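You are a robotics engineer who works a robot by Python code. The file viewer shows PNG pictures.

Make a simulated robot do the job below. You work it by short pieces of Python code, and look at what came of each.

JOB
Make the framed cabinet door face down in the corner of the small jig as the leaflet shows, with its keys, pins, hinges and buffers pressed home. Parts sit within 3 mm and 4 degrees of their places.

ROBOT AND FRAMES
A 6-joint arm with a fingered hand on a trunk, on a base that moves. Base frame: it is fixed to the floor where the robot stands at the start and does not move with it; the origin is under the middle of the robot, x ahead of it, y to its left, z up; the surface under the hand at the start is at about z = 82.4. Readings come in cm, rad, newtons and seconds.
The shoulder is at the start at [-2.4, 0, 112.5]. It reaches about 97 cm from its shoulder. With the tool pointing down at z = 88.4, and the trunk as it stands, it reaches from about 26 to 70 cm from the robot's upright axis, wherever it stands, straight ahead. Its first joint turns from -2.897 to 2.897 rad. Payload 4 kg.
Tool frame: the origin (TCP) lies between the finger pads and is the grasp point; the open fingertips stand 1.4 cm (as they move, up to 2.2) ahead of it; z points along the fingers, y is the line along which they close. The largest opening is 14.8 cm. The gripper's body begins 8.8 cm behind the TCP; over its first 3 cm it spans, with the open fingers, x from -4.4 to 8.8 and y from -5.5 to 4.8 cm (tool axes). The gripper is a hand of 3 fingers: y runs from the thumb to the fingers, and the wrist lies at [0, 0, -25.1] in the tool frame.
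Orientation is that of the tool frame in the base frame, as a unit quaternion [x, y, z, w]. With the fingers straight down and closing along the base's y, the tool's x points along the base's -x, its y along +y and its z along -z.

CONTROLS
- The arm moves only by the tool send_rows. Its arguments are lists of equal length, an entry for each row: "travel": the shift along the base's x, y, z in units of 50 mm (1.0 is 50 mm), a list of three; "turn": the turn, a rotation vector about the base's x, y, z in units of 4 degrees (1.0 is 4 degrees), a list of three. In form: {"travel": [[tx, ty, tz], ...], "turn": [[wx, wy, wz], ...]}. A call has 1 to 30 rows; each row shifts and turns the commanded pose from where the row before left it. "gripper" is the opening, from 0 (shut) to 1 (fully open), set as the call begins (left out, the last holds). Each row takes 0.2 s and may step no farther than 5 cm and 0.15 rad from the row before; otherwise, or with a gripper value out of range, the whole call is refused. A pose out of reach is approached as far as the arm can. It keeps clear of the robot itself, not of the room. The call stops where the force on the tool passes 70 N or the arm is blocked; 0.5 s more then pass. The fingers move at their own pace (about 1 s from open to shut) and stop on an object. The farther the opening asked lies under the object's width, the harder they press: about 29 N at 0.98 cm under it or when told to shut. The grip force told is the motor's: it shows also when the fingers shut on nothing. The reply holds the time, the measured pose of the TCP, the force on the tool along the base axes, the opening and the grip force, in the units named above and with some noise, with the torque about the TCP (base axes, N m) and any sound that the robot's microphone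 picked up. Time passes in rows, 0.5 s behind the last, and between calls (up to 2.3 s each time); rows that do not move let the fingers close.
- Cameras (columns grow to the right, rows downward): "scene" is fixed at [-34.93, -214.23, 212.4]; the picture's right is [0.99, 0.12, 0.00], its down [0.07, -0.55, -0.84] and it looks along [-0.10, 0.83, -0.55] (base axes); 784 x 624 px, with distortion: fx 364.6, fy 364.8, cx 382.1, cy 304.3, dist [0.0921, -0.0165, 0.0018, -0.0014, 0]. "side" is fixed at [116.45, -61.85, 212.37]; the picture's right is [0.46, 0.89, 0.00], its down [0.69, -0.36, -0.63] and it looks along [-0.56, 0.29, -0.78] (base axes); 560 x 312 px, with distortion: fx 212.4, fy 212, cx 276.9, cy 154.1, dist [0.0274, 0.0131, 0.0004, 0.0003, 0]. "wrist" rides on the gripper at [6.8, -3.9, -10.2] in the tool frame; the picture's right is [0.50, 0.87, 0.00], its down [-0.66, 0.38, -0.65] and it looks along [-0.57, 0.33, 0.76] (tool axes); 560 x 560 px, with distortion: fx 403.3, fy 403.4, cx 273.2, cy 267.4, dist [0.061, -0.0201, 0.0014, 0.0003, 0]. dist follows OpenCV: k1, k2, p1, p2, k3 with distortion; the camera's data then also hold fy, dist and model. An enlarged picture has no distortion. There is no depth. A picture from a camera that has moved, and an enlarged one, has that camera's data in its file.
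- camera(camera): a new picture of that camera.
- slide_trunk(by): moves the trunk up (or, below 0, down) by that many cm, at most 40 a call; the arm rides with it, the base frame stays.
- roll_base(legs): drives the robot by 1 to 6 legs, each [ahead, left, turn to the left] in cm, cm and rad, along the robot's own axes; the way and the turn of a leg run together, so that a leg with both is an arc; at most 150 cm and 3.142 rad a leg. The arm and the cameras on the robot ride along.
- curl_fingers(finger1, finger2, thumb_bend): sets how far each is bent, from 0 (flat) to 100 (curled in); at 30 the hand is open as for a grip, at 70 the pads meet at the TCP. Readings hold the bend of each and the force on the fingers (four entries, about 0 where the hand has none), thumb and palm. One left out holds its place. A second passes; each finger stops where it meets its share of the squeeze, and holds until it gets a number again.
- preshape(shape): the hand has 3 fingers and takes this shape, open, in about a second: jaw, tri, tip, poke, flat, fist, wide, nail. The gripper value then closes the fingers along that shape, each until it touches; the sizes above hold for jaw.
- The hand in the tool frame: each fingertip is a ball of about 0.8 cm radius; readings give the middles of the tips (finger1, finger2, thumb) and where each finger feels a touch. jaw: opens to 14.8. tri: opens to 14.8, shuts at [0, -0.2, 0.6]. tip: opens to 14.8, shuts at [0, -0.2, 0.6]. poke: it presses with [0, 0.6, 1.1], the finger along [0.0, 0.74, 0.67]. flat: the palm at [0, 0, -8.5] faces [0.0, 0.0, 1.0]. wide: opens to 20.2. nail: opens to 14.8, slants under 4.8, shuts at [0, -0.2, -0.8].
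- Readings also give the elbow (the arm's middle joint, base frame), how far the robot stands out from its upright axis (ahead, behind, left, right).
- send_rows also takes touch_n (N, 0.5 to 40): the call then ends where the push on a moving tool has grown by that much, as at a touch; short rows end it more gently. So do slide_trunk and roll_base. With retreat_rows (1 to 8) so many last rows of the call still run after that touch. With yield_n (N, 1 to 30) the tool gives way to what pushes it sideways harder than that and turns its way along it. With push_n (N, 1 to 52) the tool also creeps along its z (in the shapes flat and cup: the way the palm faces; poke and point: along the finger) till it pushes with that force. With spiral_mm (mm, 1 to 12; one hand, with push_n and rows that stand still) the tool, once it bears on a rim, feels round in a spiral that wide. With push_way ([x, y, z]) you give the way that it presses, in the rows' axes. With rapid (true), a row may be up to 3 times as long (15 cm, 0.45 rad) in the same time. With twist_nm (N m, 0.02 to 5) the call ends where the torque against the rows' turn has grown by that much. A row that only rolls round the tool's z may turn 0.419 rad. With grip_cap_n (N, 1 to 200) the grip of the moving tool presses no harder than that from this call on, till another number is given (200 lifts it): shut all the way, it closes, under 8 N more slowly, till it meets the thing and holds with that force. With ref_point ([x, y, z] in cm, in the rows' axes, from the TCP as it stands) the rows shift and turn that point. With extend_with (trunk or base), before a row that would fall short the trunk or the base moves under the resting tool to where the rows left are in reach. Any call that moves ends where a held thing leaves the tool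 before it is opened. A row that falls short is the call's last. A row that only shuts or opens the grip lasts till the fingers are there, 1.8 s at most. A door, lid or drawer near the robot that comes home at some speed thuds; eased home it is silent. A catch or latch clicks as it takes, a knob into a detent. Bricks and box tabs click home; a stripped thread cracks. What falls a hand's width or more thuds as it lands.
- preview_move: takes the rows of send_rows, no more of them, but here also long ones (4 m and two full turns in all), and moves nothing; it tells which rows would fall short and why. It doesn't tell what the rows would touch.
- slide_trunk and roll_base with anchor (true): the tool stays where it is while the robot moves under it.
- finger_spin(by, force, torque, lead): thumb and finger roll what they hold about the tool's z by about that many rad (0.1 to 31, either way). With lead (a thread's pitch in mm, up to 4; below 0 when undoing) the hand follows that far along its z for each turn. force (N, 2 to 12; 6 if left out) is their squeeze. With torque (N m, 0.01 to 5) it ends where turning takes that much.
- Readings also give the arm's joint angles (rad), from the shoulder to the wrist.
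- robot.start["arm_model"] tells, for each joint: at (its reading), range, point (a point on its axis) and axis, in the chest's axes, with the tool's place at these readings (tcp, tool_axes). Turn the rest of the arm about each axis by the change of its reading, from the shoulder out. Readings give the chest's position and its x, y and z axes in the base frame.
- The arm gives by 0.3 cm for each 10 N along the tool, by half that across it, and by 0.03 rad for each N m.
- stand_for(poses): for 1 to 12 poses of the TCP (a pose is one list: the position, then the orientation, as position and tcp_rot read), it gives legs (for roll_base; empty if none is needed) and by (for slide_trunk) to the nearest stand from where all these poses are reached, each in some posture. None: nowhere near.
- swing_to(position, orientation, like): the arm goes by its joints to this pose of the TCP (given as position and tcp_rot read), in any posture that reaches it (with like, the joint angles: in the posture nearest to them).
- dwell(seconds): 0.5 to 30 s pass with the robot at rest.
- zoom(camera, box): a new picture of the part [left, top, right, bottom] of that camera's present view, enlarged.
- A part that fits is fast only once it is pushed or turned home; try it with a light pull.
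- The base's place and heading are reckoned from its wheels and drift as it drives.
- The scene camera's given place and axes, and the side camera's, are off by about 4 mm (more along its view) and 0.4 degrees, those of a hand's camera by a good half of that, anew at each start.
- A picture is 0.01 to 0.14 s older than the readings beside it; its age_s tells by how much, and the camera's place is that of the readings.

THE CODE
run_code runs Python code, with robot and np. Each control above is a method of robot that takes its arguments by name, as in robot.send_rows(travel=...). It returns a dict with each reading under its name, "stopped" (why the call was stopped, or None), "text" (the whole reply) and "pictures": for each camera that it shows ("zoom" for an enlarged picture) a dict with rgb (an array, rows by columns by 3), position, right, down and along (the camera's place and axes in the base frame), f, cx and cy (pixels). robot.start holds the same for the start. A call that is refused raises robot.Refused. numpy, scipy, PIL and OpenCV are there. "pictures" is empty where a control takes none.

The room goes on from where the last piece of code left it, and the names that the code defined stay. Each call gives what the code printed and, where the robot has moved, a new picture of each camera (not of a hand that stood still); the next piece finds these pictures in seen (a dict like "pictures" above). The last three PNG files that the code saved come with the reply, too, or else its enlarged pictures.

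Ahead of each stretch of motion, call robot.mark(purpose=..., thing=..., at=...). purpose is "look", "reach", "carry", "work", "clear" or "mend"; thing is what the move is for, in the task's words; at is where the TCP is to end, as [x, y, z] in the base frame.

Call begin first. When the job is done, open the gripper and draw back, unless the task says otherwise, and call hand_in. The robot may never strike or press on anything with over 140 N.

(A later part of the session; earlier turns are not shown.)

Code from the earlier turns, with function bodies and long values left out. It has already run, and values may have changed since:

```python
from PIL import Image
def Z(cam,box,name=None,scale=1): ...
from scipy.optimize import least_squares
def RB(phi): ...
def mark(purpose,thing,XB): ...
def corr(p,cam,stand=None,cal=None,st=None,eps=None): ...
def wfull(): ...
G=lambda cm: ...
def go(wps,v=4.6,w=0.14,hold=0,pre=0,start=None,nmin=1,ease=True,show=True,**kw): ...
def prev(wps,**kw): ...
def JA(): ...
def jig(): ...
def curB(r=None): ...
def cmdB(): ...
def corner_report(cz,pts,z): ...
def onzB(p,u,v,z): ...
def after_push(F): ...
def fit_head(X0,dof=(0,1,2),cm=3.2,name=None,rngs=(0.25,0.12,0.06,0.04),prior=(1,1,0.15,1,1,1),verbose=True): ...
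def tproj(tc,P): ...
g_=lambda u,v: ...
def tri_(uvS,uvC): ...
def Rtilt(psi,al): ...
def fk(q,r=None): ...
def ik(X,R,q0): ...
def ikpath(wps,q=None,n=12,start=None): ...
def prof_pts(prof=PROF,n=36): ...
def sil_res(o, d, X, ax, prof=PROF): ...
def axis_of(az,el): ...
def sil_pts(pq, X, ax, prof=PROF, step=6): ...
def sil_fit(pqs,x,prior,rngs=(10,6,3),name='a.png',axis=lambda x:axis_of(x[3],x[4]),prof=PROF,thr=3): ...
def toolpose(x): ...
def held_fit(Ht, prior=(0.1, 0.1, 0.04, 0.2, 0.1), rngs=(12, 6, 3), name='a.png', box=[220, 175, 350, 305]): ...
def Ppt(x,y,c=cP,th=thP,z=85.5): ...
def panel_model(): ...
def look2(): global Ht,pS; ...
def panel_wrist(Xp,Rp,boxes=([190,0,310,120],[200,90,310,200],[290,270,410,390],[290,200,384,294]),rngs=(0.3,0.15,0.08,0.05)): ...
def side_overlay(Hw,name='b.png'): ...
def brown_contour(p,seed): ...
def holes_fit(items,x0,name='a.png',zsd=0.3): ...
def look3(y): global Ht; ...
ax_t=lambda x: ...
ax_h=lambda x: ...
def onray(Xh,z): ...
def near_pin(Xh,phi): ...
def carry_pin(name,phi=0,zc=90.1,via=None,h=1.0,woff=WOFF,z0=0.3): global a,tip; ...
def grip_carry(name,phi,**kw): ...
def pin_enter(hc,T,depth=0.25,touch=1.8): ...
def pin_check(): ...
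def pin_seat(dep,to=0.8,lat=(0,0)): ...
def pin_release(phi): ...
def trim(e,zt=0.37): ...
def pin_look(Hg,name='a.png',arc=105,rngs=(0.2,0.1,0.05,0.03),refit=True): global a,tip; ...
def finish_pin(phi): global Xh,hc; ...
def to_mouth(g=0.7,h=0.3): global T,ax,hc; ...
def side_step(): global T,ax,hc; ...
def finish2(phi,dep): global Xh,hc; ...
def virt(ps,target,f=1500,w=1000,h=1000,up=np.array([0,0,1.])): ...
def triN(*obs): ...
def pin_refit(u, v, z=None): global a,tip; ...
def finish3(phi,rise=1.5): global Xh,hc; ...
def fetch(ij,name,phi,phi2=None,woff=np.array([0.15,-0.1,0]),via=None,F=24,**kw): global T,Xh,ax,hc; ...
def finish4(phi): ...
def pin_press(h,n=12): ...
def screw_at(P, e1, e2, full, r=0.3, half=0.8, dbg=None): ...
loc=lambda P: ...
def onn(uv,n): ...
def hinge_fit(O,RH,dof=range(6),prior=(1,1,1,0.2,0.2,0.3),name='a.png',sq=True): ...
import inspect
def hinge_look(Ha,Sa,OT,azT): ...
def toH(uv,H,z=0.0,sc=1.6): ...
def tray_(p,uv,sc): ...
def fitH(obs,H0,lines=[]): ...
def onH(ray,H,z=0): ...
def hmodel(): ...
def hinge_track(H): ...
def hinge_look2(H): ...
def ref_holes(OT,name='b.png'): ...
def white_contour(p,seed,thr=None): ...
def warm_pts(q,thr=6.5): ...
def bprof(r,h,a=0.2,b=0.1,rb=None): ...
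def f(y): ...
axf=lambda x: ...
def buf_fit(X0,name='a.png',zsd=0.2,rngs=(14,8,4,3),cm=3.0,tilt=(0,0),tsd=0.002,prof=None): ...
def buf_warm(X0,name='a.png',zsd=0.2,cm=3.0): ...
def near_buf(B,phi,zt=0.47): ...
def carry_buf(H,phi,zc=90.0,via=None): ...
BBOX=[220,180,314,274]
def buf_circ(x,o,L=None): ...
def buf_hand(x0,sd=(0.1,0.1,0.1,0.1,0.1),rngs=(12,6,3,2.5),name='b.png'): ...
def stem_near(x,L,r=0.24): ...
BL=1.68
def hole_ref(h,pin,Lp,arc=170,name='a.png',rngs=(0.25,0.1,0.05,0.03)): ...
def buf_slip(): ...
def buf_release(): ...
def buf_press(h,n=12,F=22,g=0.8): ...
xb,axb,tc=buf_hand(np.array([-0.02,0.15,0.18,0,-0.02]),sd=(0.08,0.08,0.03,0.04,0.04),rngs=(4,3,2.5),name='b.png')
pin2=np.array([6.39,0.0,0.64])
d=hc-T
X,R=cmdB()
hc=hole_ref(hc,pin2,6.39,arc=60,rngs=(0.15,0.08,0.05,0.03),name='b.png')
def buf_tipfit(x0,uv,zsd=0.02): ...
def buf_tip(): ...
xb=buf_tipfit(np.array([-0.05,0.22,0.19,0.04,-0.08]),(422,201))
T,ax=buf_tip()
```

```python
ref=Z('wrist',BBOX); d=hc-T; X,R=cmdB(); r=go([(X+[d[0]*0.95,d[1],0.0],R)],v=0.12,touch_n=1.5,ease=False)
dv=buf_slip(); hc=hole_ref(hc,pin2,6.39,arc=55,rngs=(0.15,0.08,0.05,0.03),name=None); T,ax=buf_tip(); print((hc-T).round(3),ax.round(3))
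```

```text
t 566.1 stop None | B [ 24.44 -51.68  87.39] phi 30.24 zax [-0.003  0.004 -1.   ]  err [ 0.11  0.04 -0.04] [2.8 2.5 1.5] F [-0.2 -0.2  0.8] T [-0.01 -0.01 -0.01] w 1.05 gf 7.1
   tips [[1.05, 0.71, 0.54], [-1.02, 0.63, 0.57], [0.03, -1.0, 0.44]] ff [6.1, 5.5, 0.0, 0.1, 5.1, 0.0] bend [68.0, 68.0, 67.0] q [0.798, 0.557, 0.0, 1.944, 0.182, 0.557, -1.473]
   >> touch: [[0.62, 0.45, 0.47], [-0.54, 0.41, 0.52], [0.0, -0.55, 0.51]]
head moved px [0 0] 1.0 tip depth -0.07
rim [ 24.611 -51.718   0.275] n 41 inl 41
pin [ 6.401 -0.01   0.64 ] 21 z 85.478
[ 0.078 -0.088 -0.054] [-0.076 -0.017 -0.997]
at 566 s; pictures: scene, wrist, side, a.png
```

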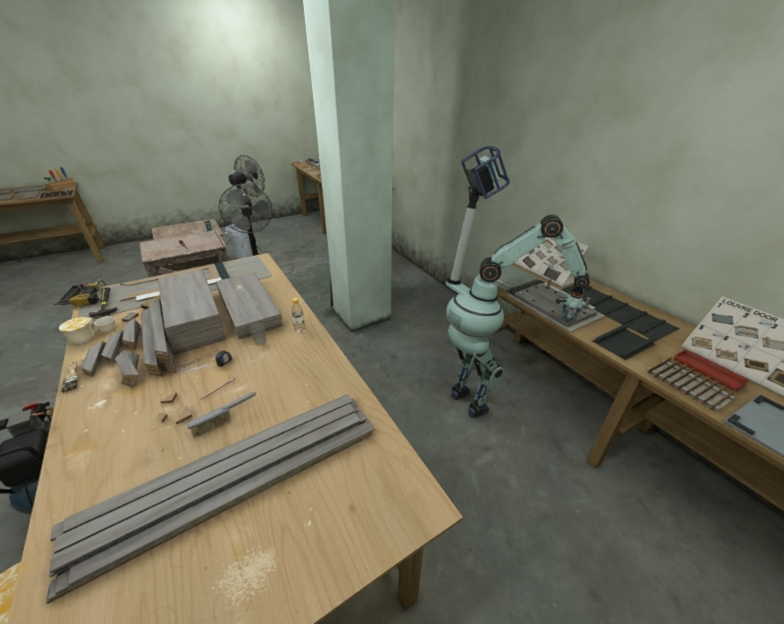

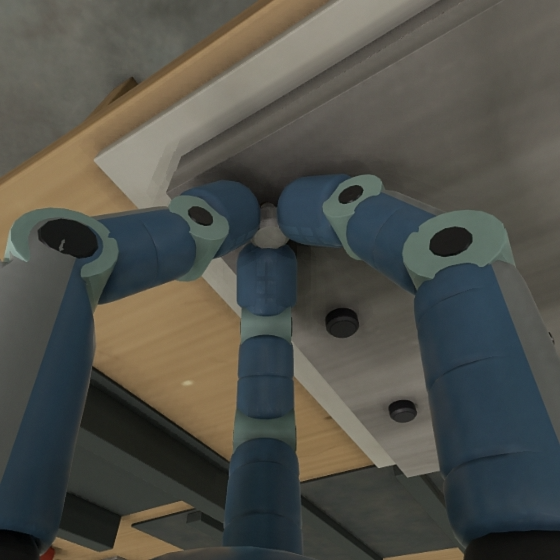

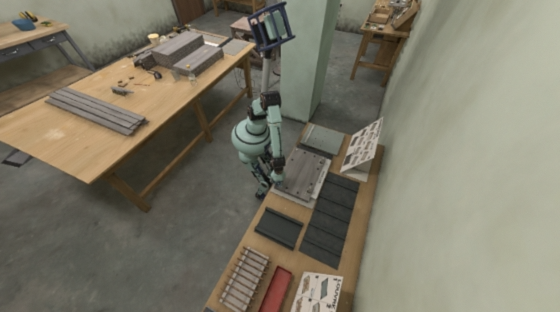

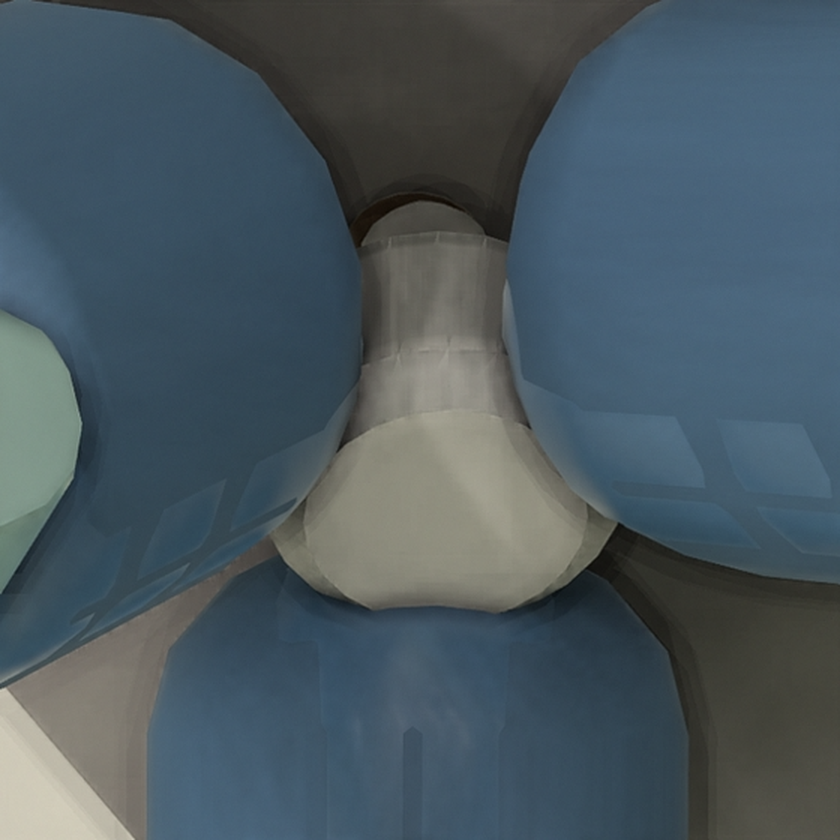

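```python
X,R=cmdB(); r=go([(X+[0.04,-0.05,-0.03],R),(X+[0.03,-0.055,-0.5],R)],v=[0.06,0.11],touch_n=1.8,ease=False)
dv=buf_slip()
```

```text
t 567.5 stop None | B [ 24.58 -51.72  86.9 ] phi 30.43 zax [-0.003  0.005 -1.   ]  err [ 0.22  0.05 -0.03] [3.7 2.5 4.9] F [-0.9  0.  -1.1] T [ 0.04  0.02 -0.02] w 1.12 gf 7.0
   tips [[1.05, 0.71, 0.54], [-0.92, 0.66, 0.5], [0.03, -1.0, 0.44]] ff [6.3, 6.1, 0.0, 0.0, 5.1, 0.0] bend [68.0, 68.0, 67.0] q [0.799, 0.567, 0.0, 1.941, 0.183, 0.552, -1.477]
   >> touch: [[0.59, 0.53, 0.5], [-0.5, 0.4, 0.53], [0.05, -0.4, 0.56]]
head moved px [0 0] 0.99 tip depth 0.44
at 568 s; pictures: scene, wrist, side, a.png
```

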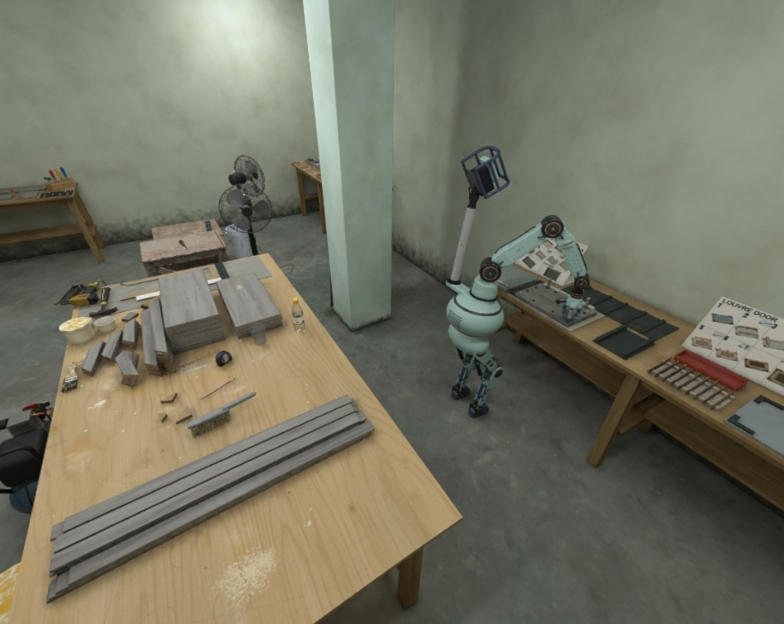

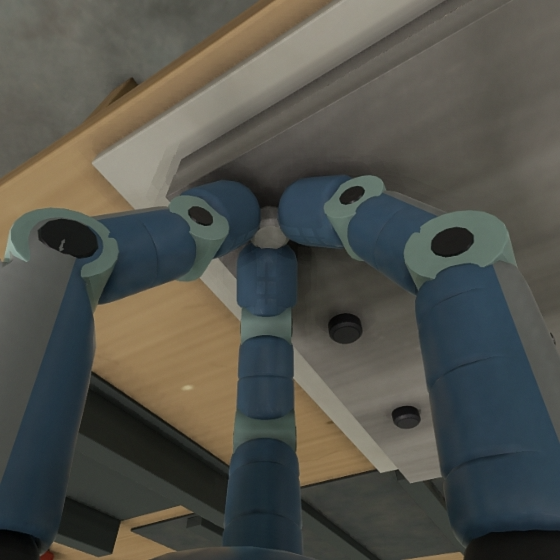

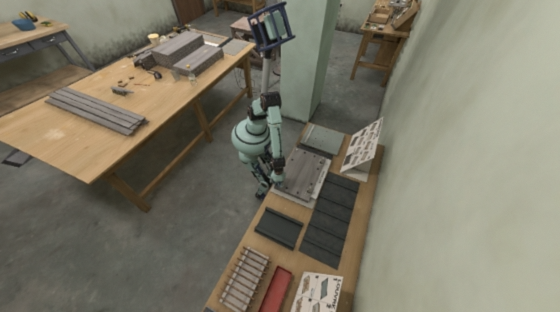

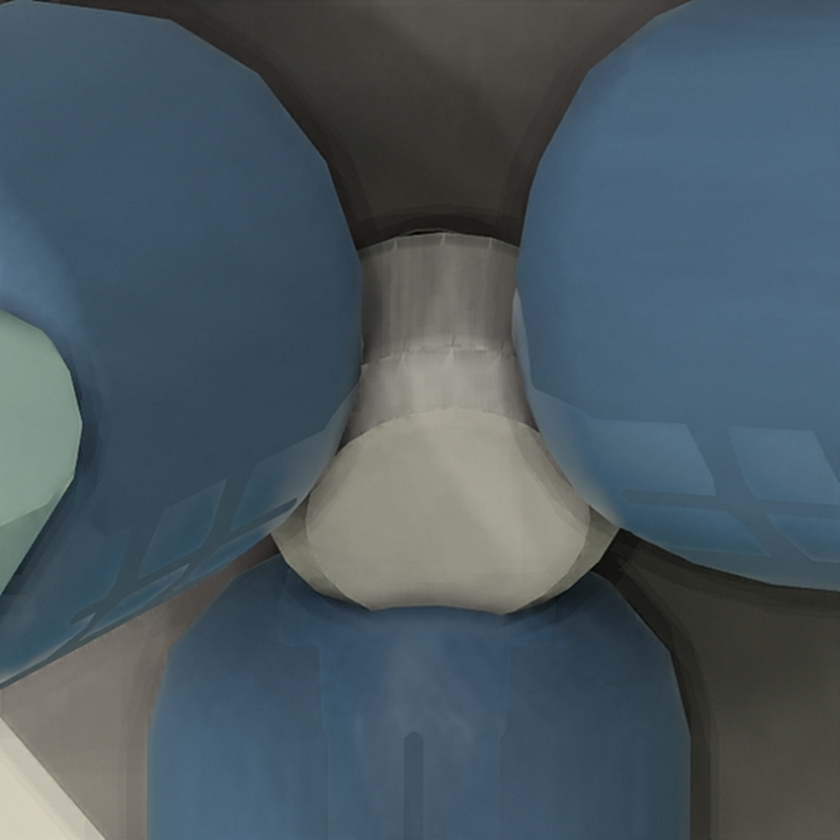

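```python
X,R=cmdB(); mark('clear','buffer',X+[0,0,1.45])
r=go([(X+[0,0,0.06],R)],nmin=1,hold=1,gripper=G(1.9),show=False); X,R=cmdB(); r=go([(X+[0,0,1.39],R)],v=0.7)
Hp,info=fit_head(hc+[6.39,0,0.64],dof=(0,1),verbose=False,rngs=(0.25,0.1,0.06,0.04)); hh=Hp-[6.39,0,0.64]; print('hole by pin',hh,info['inl'],curB()[0])
x=buf_fit(hh+[0,0,0.95],'a.png',zsd=0.1,rngs=(9,5,3),tsd=0.005,prof=bprof(0.65,0.83,0.17,0.15))
```

```text
t 569.7 stop None | B [ 24.41 -51.71  88.43] phi 30.33 zax [ 0.001  0.002 -1.   ]  err [0.04 0.06 0.04] [ 0.2 -1.2  3.1] F [-1.2 -0.6  0.7] T [ 0.01  0.   -0.01] w 2.0 gf 0.0
   tips [[1.45, 1.0, 0.55], [-1.46, 0.86, 0.59], [0.01, -1.7, 0.44]] ff [0.0, 0.0, 0.1, 0.1, 0.0, 0.1] bend [65.0, 65.0, 64.0] q [0.801, 0.538, 0.0, 1.946, 0.178, 0.576, -1.471]
hole by pin [ 24.89449851 -51.8110044   85.47270893] 13 [ 24.4073107  -51.71045592  88.42713269]
sil [ 24.819 -51.814  86.42 ] [0.1 0.3] n 47 med 0.004
at 570 s; pictures: scene, wrist, side, a.png
```

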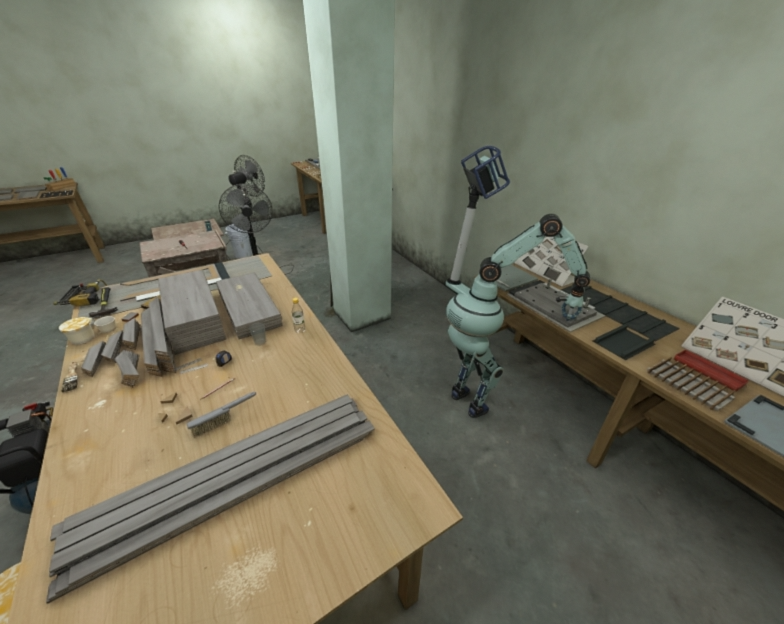

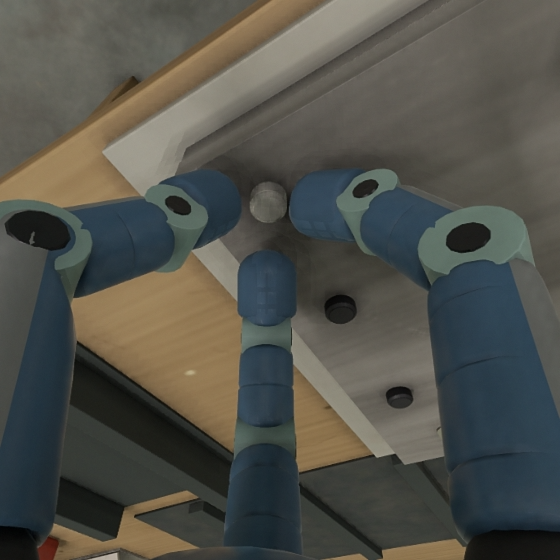

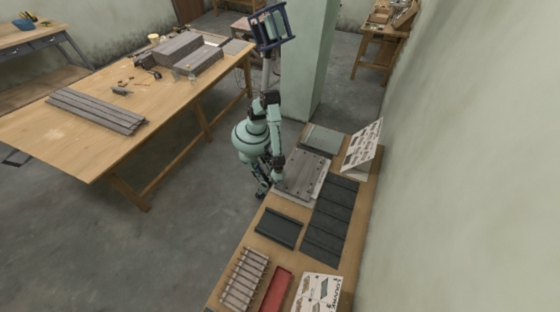

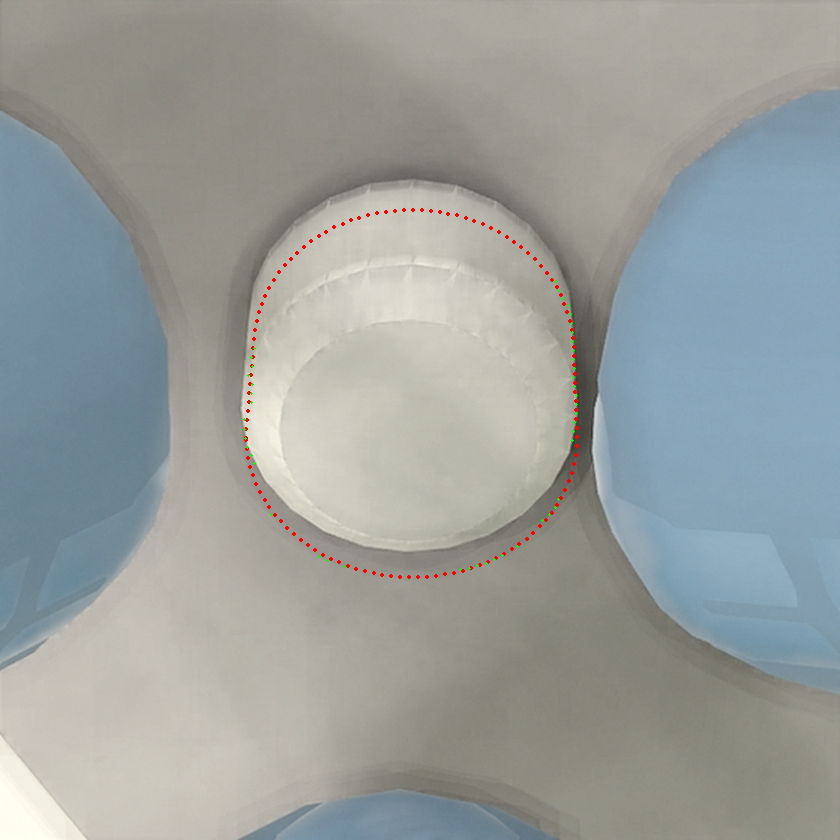

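```python
X,R=curB(); x=buf_fit(x[:3]+R@np.array([0.866,-0.5,0])*0.13,'b.png',zsd=0.03,rngs=(6,4,3),tsd=0.003,prof=bprof(0.65,0.81,0.16,0.15))
hh=onray(x[:3],86.42); print(hh,X)
ok=buf_press(hh); print(ok); p=Z('wrist',[200,150,340,290],'a.png',1.5)
```

```text
sil [ 24.679 -51.746  86.44 ] [ 0. -0.] n 126 med 0.001
[ 24.69043713 -51.7524962   86.42      ] [ 24.4073107  -51.71045592  88.42713269]
t 572.5 stop None | B [ 24.73 -51.71  87.62] phi 30.37 zax [ 0.002  0.003 -1.   ]  F [ 1.4  3.8 21.2] T [ 0.12 -0.02 -0.02] w 0.0 gf 12.0
   tips [[0.7, 0.28, 0.71], [-0.55, 0.36, 0.66], [-0.07, -0.66, 0.6]] ff [25.5, 18.7, 0.0, 0.1, 0.1, 0.1] bend [70.0, 70.0, 70.0] q [0.799, 0.559, 0.0, 1.937, 0.185, 0.564, -1.477]
   >> mean force: [-1.2, 2.62, 12.7]
   >> touch: [[0.49, 0.23, 1.25], [-0.33, 0.08, 1.03], -]
   >> heard: snap
True
at 573 s; pictures: scene, wrist, side, b.png, a.png
```

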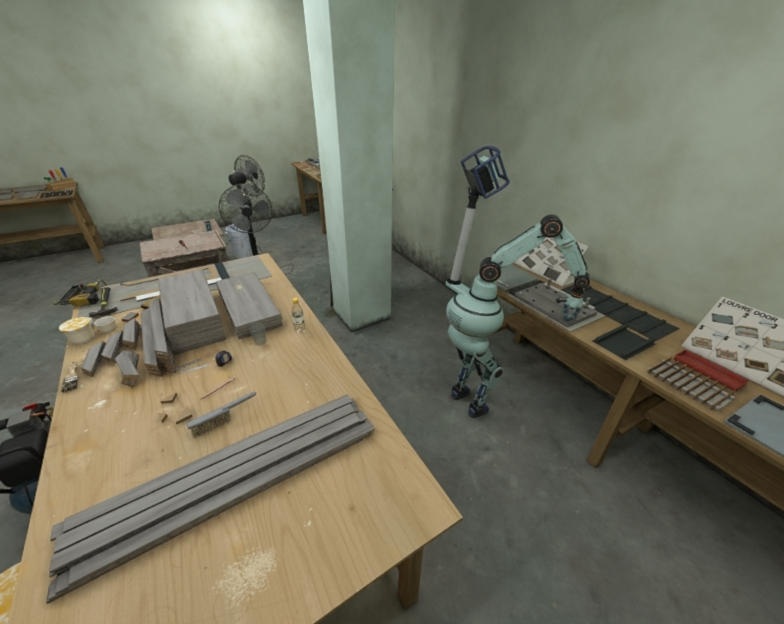

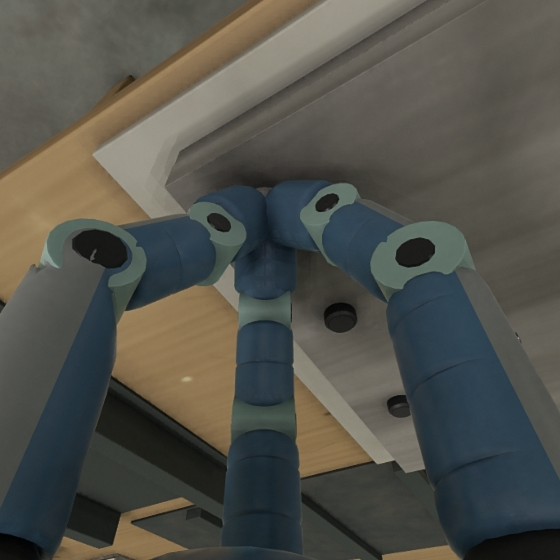

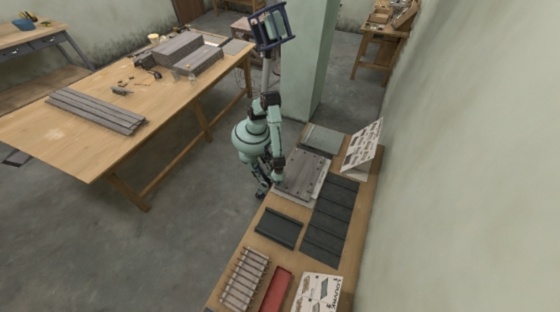

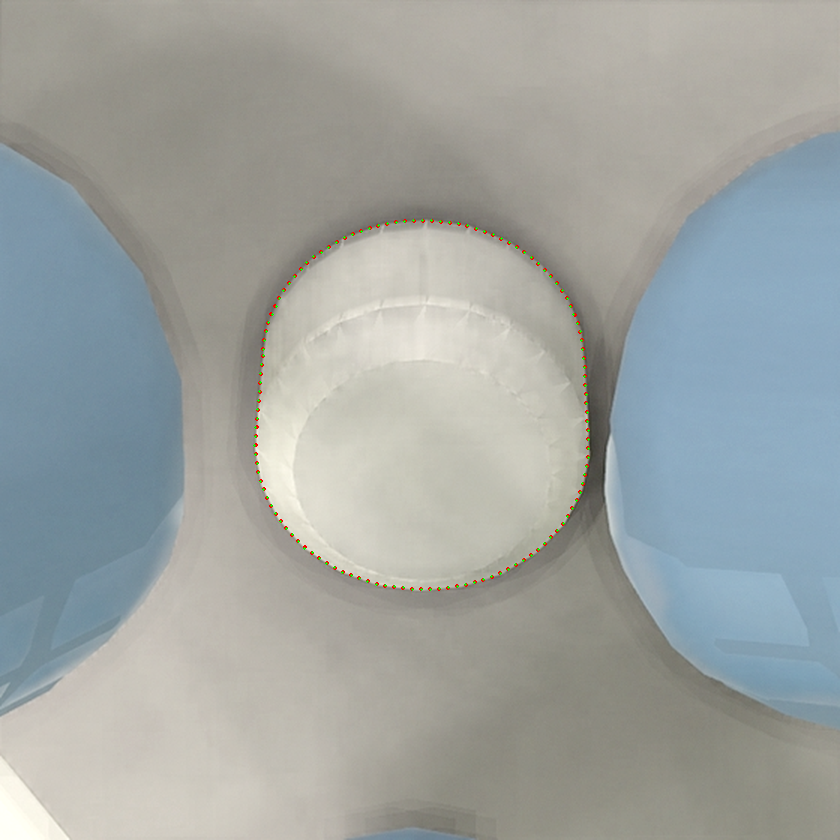

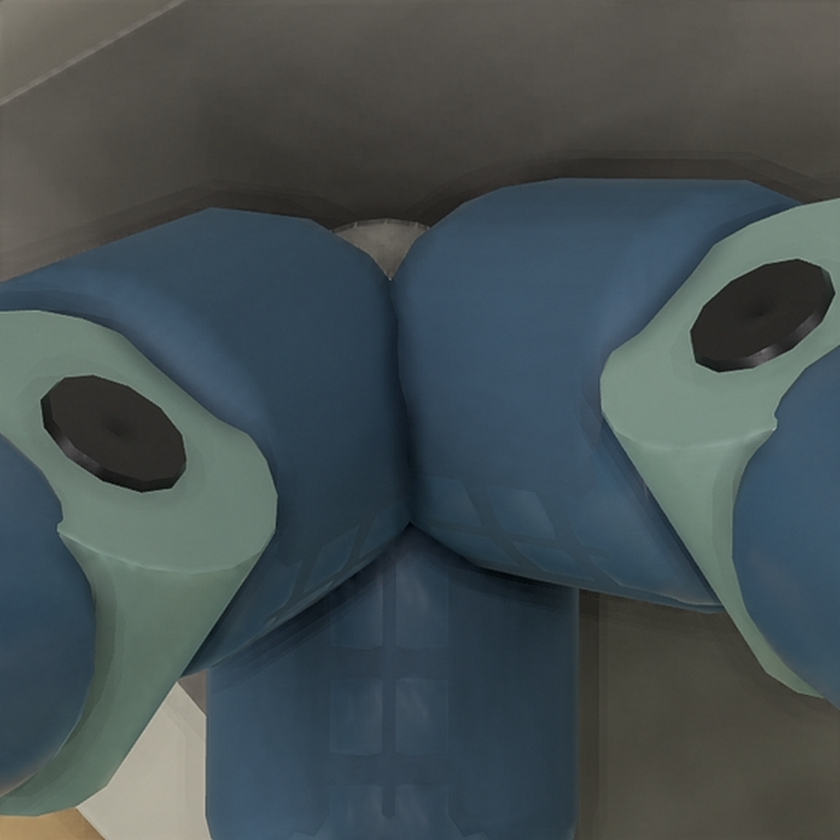

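```python
after_push(21); X,R=cmdB(); Xe=np.array([24.5,-34.5,113.0]); mark('clear','buffer',Xe)
prev([(X+[0,0,5],R),(Xe,RB(60))])
r=go([(X+[0,0,4.5],R)],v=2.2,gripper=G(2.8))
r=go([(Xe,RB(60))],gripper=1.0,grip_cap_n=200)
p=wfull(); Image.fromarray(np.clip(p['rgb']*1.4,0,255).astype(np.uint8)).resize((1120,1120),Image.LANCZOS).save('a.png')
```

```text
9 rows every row is in reach
fingertips at the last pose, as now bent (base frame): [[39.2, -12.8, 112.3], [40.5, -12.6, 112.3], [40.0, -13.6, 112.4]]
t 573.7 stop None | B [ 24.66 -51.62  91.22] phi 30.30 zax [-0.002  0.002 -1.   ]  err [-0.04  0.05  0.01] [-1.3  3.8 -1.2] F [ 0.1 -0.6  0.4] T [ 0.   -0.01  0.01] w 2.82 gf 0.1
   tips [[1.92, 1.08, 0.56], [-1.92, 1.12, 0.71], [0.0, -2.14, 0.57]] ff [0.0, 0.0, 0.0, 0.0, 0.0, 0.0] bend [63.0, 63.0, 62.0] q [0.803, 0.48, 0.0, 1.937, 0.161, 0.642, -1.454]
t 575.8 stop None | B [ 24.39 -34.61 113.12] phi 59.91 zax [ 0.    -0.001 -1.   ]  err [-0.11 -0.11  0.12] [-0.6 -0.2 -1.6] F [ 0.1 -0.9  0.3] T [0.03 0.   0.02] w 14.76 gf 0.1
   tips [[7.1, 4.1, 0.55], [-7.16, 4.05, 0.6], [0.0, -8.16, 0.63]] ff [0.0, 0.1, 0.0, 0.0, 0.1, 0.1] bend [30.0, 30.0, 30.0] q [0.511, -0.115, 0.0, 2.023, 0.072, 1.119, -1.58]
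at 576 s; pictures: scene, wrist, side, a.png
```

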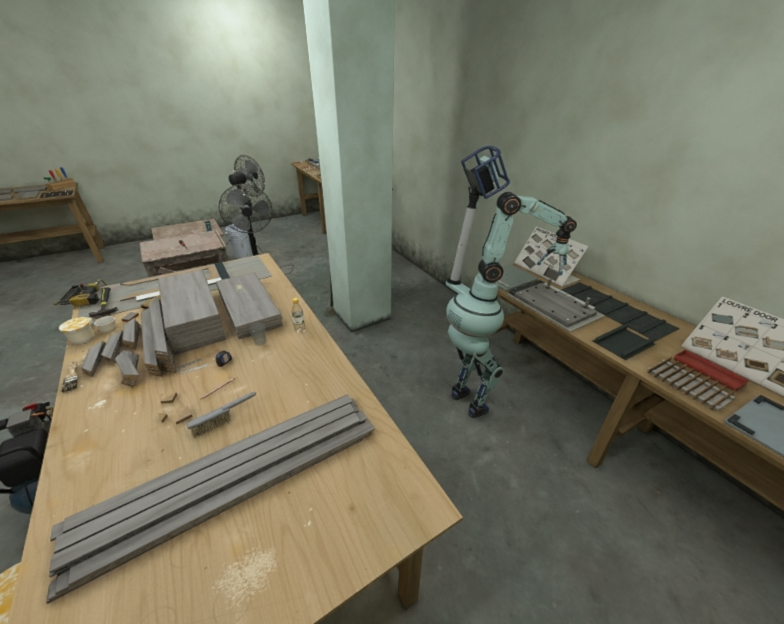

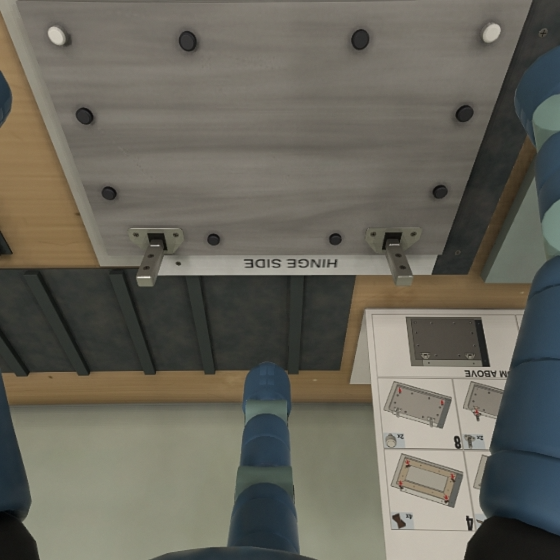

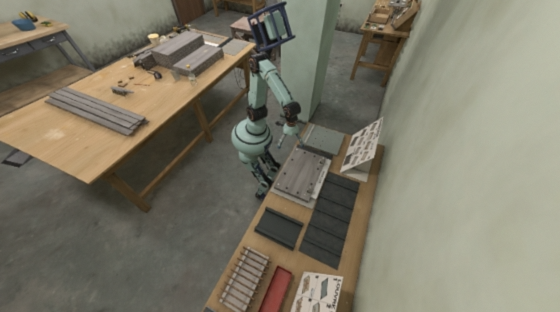

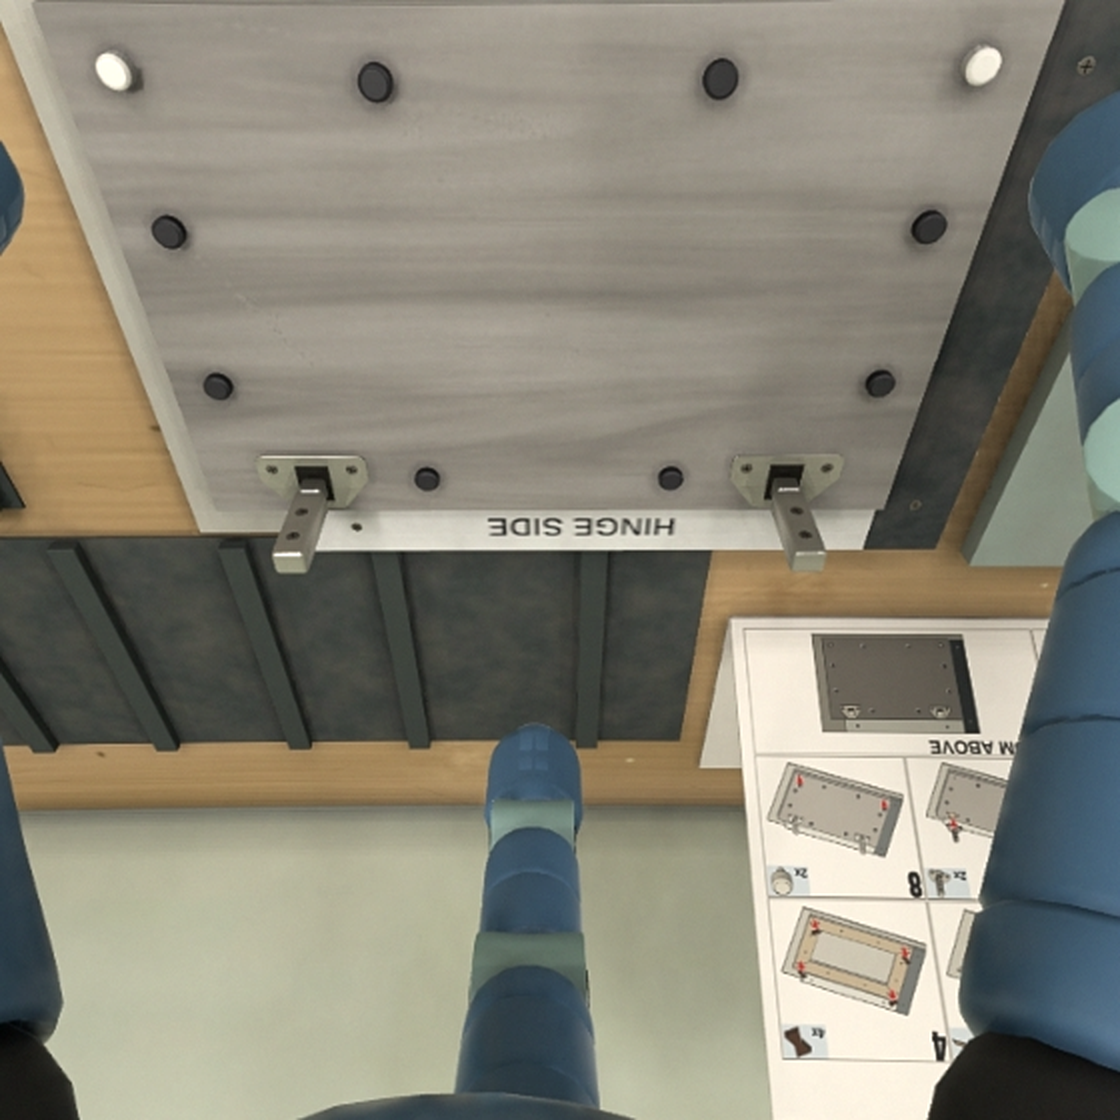

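```python
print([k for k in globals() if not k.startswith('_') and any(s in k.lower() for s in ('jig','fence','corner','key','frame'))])
full=wfull(); q=corr(full,'wrist'); ims=[]
pts={'bufR':(57,36),'bufL':(491,33),'P4':(188,41),'P6':(360,39),'P1':(85,116),'P8':(464,114),'P0':(109,193),'P7':(440,191),'P3':(213,239),'P5':(335,239),'hR':(155,240),'hL':(395,238)}
for k,(u,v) in pts.items():
    s=24 if k[0]!='h' else 36; u=int(np.clip(u,s,560-s)); v=int(np.clip(v,s,560-s)); p=Z('wrist',[u-s,v-s,u+s,v+s]); ims.append(np.array(Image.fromarray(np.clip(p['rgb']*1.3,0,255).astype(np.uint8)).resize((380,380),Image.LANCZOS)))
Image.fromarray(np.vstack([np.hstack(ims[i:i+4]) for i in (0,4,8)])).save('a.png')
p=Z('wrist',[400,200,500,300],'b.png',1.6); p=Z('wrist',[60,200,160,300],'c.png',1.6)
```

```text
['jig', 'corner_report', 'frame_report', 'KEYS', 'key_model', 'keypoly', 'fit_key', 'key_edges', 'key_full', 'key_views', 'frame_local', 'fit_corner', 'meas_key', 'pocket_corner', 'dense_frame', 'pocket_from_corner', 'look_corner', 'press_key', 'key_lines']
at 576 s; pictures: a.png, b.png, c.png
```

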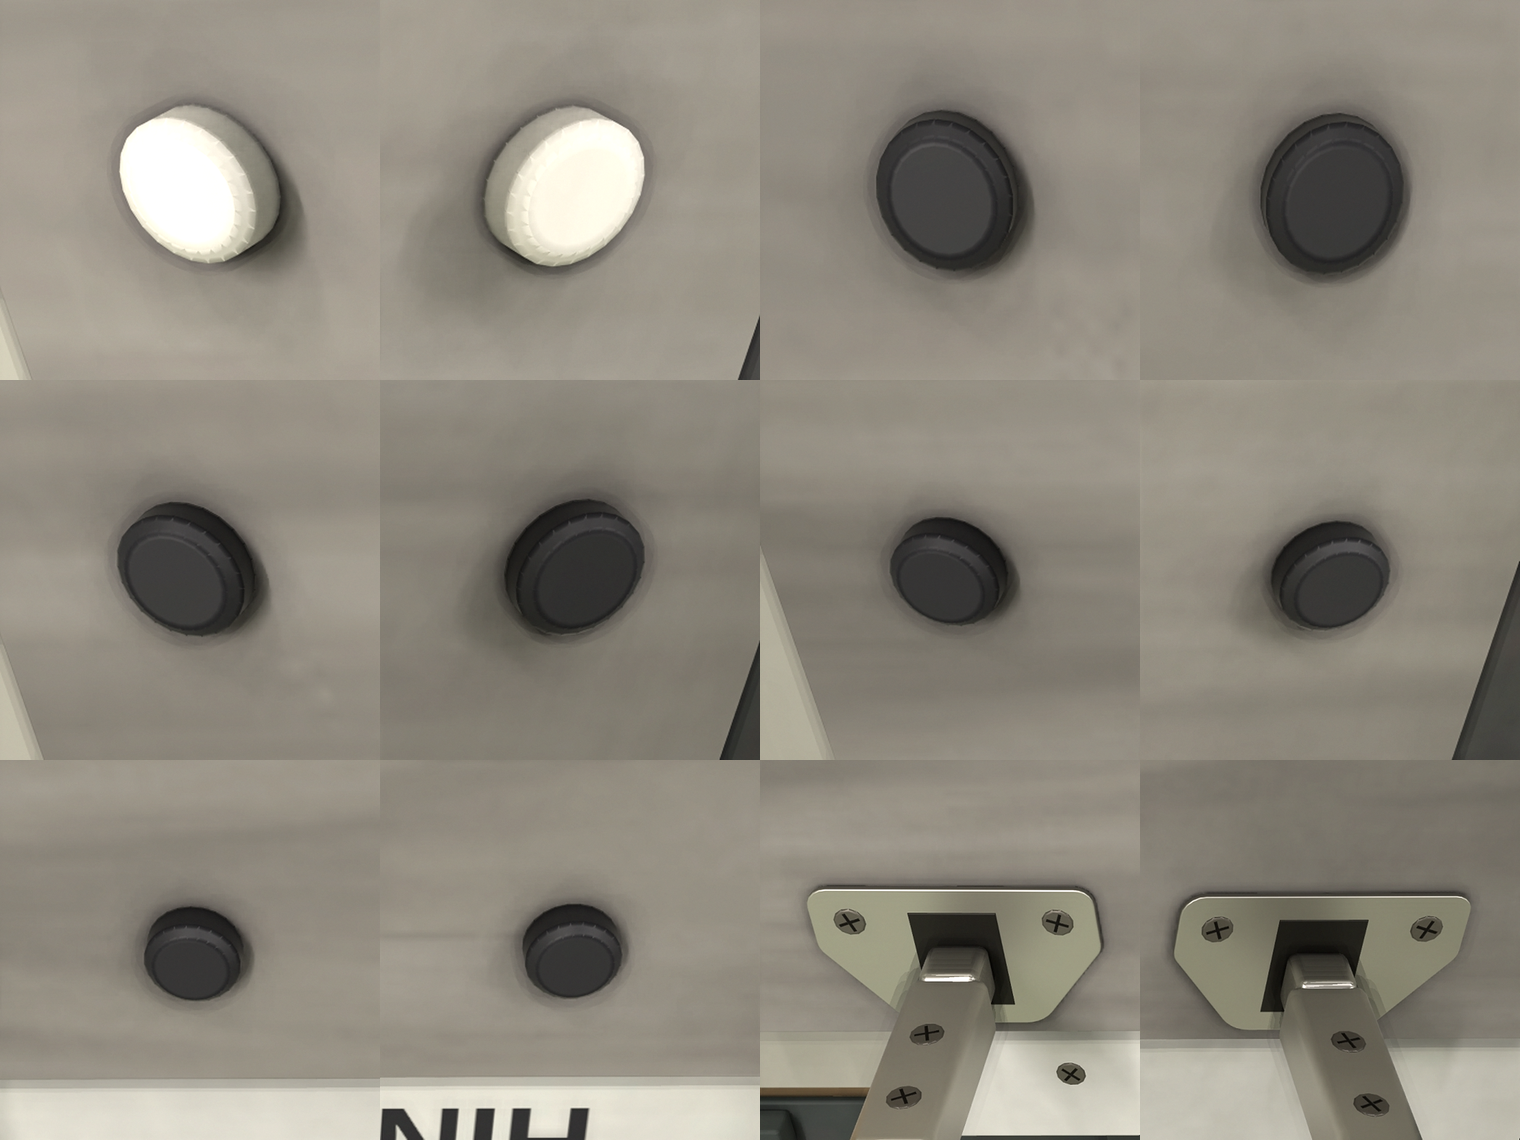

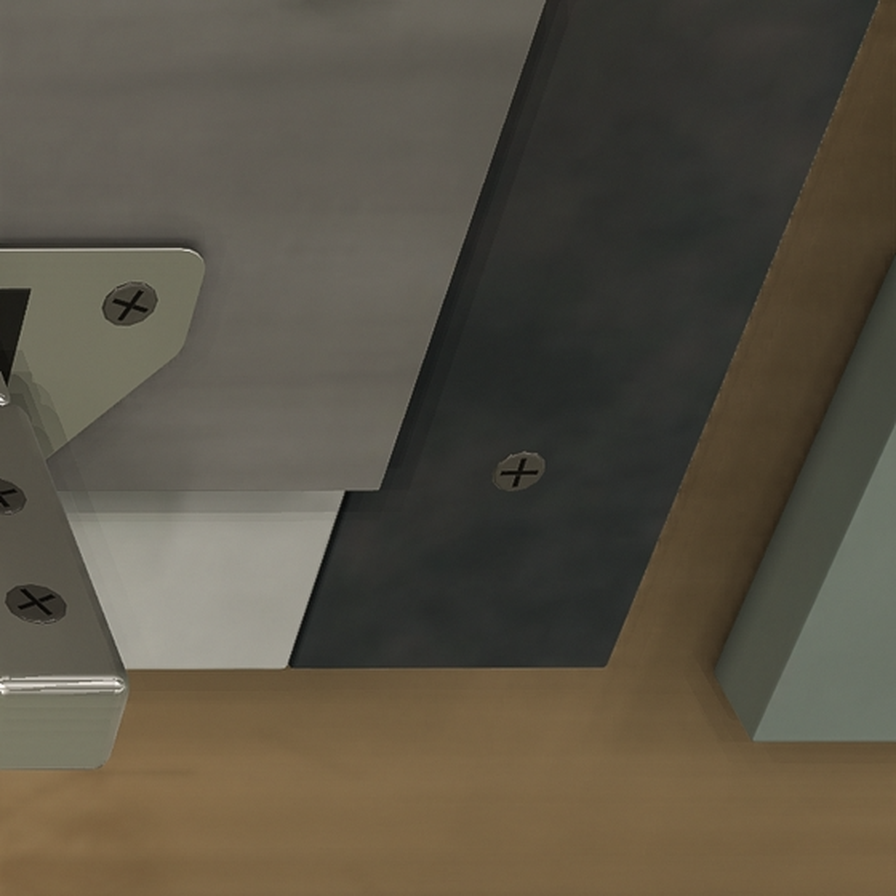

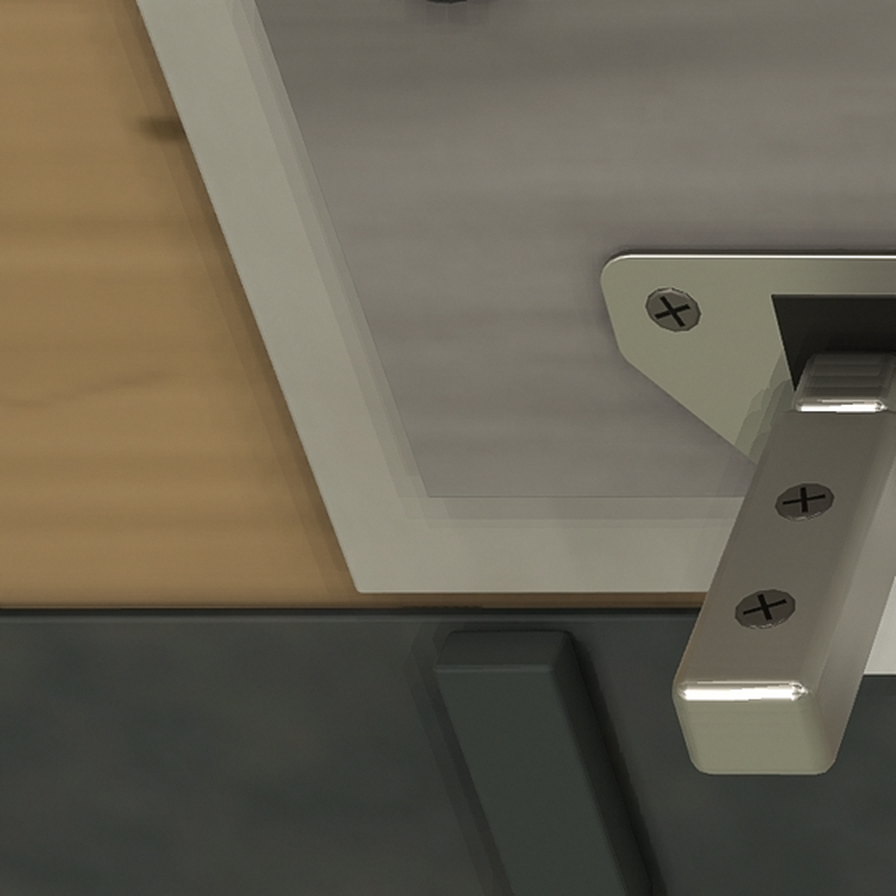

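```python
def P_(box,uv,z,sc=1.6):
    q=corr(Z('wrist',box),'wrist'); u,v=(np.array(uv)+0.5)/sc-0.5; return onzB(q,u,v,z)
b=[400,200,500,300]; c=[60,200,160,300]
for n,bx,uv,z in [('panel corner L',b,(380,489),85.46),('panel left edge',b,(545,0),85.46),('black in 1',b,(288,667),84.55),('black in 2',b,(345,492),84.55),('black out',b,(607,666),84.55),('black out2',b,(878,0),84.55),('screw',b,(519,471),84.58),('white out',b,(150,668),84.55),('white out R',c,(880,675),84.55),('panel corner R',c,(429,496),85.46)]: print(n,P_(bx,uv,z).round(2))
print(jig); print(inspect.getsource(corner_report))
s0=robot.start['pictures']; ims=[]
for cam,box in (('scene',[470,210,784,470]),('side',[200,90,400,312])):
    a_=Image.fromarray(s0[cam]['rgb']).crop(box); b_=Image.fromarray(robot.camera(camera=cam)['pictures'][cam]['rgb']).crop(box); k=700/a_.width
    ims.append(np.hstack([np.array(i.resize((700,int(i.height*k)),Image.LANCZOS)) for i in (a_,b_)]))
Image.fromarray(np.vstack(ims)).save('a.png')
```

```text
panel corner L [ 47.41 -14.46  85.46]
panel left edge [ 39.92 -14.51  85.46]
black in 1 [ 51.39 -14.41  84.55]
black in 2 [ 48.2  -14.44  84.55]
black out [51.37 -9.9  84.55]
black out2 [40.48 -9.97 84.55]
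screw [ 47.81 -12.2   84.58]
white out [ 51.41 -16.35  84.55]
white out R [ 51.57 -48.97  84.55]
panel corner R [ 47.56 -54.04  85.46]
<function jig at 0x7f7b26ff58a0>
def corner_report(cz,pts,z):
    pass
at 576 s; pictures: a.png
```

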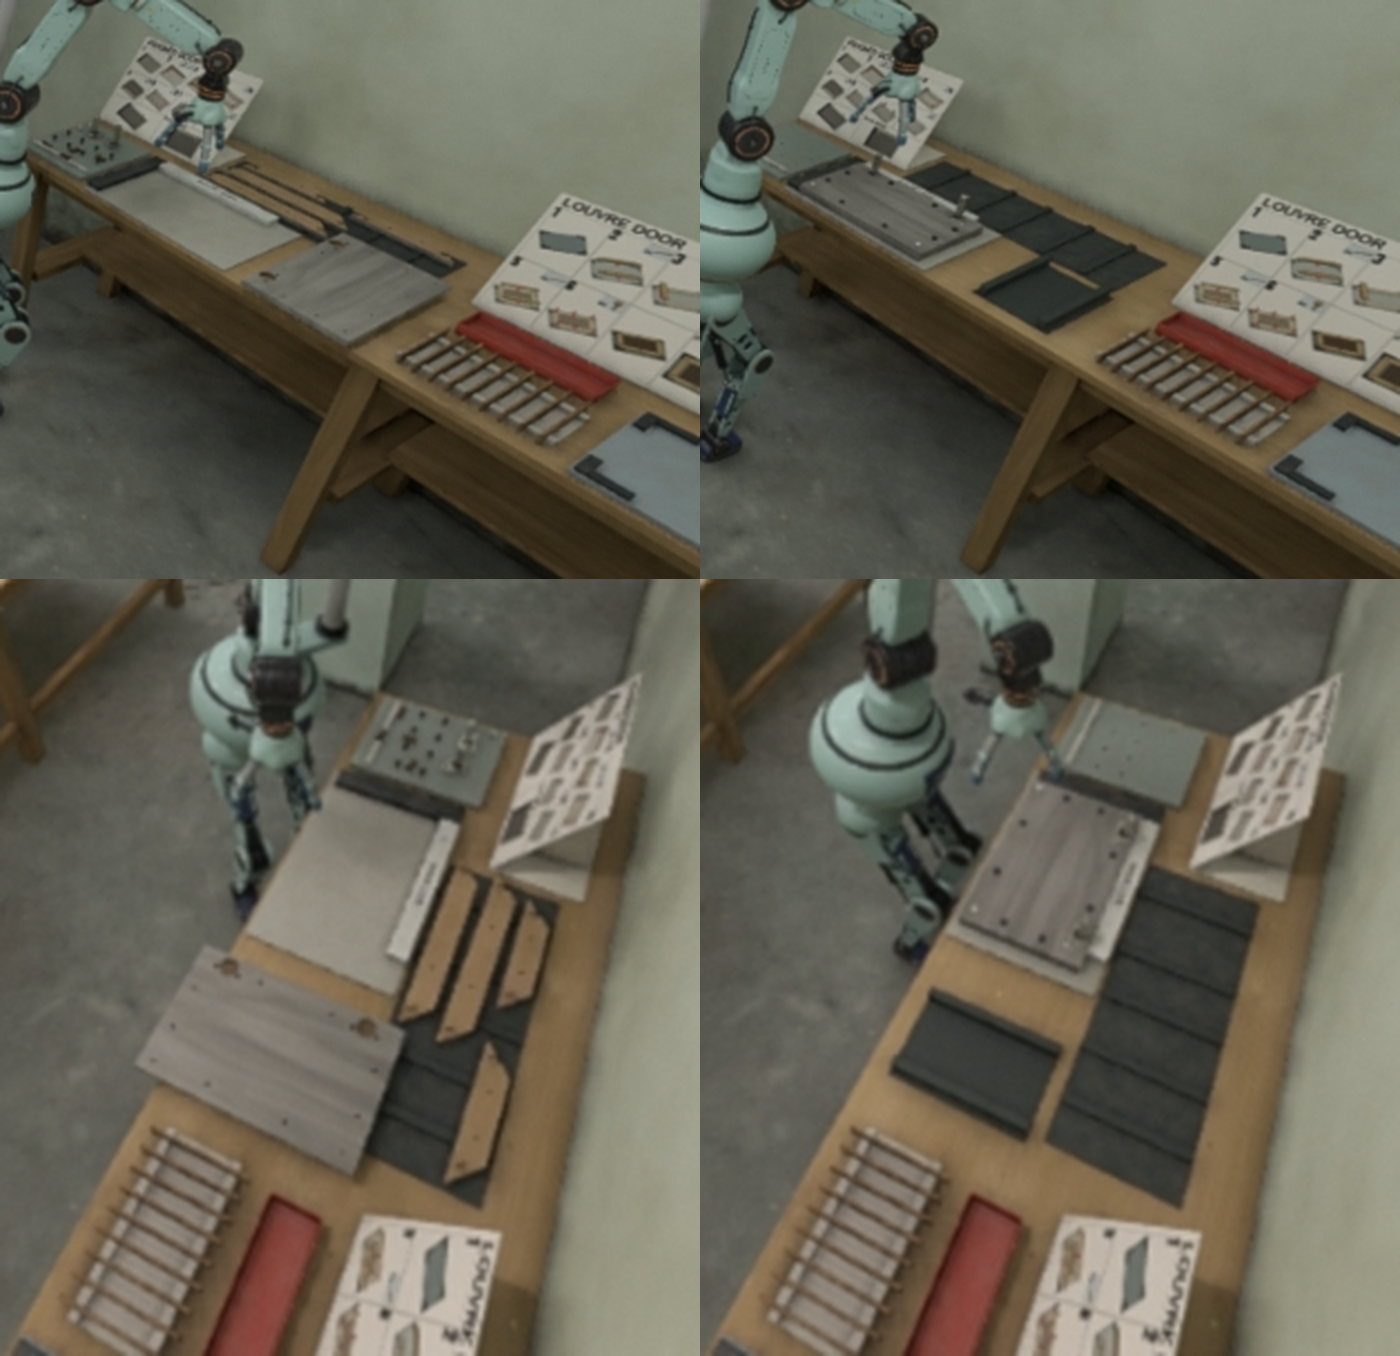

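```python
for k in ('JC','J0','JIG','CJ','TJ'):
    if k in globals(): print(k,globals()[k])
p=Z('side',[290,140,350,215],'a.png',1.6)
```

```text
at 576 s; pictures: a.png
```

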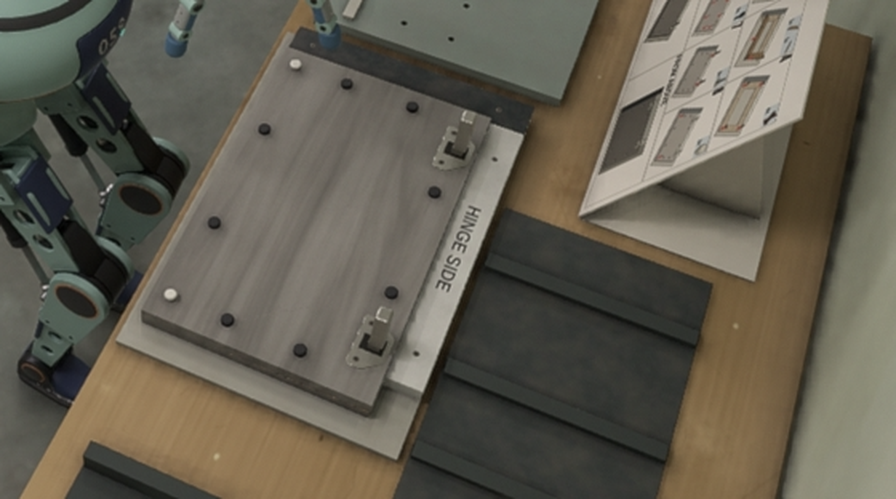

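Request:
hand_in()

```text
Handed in.
```

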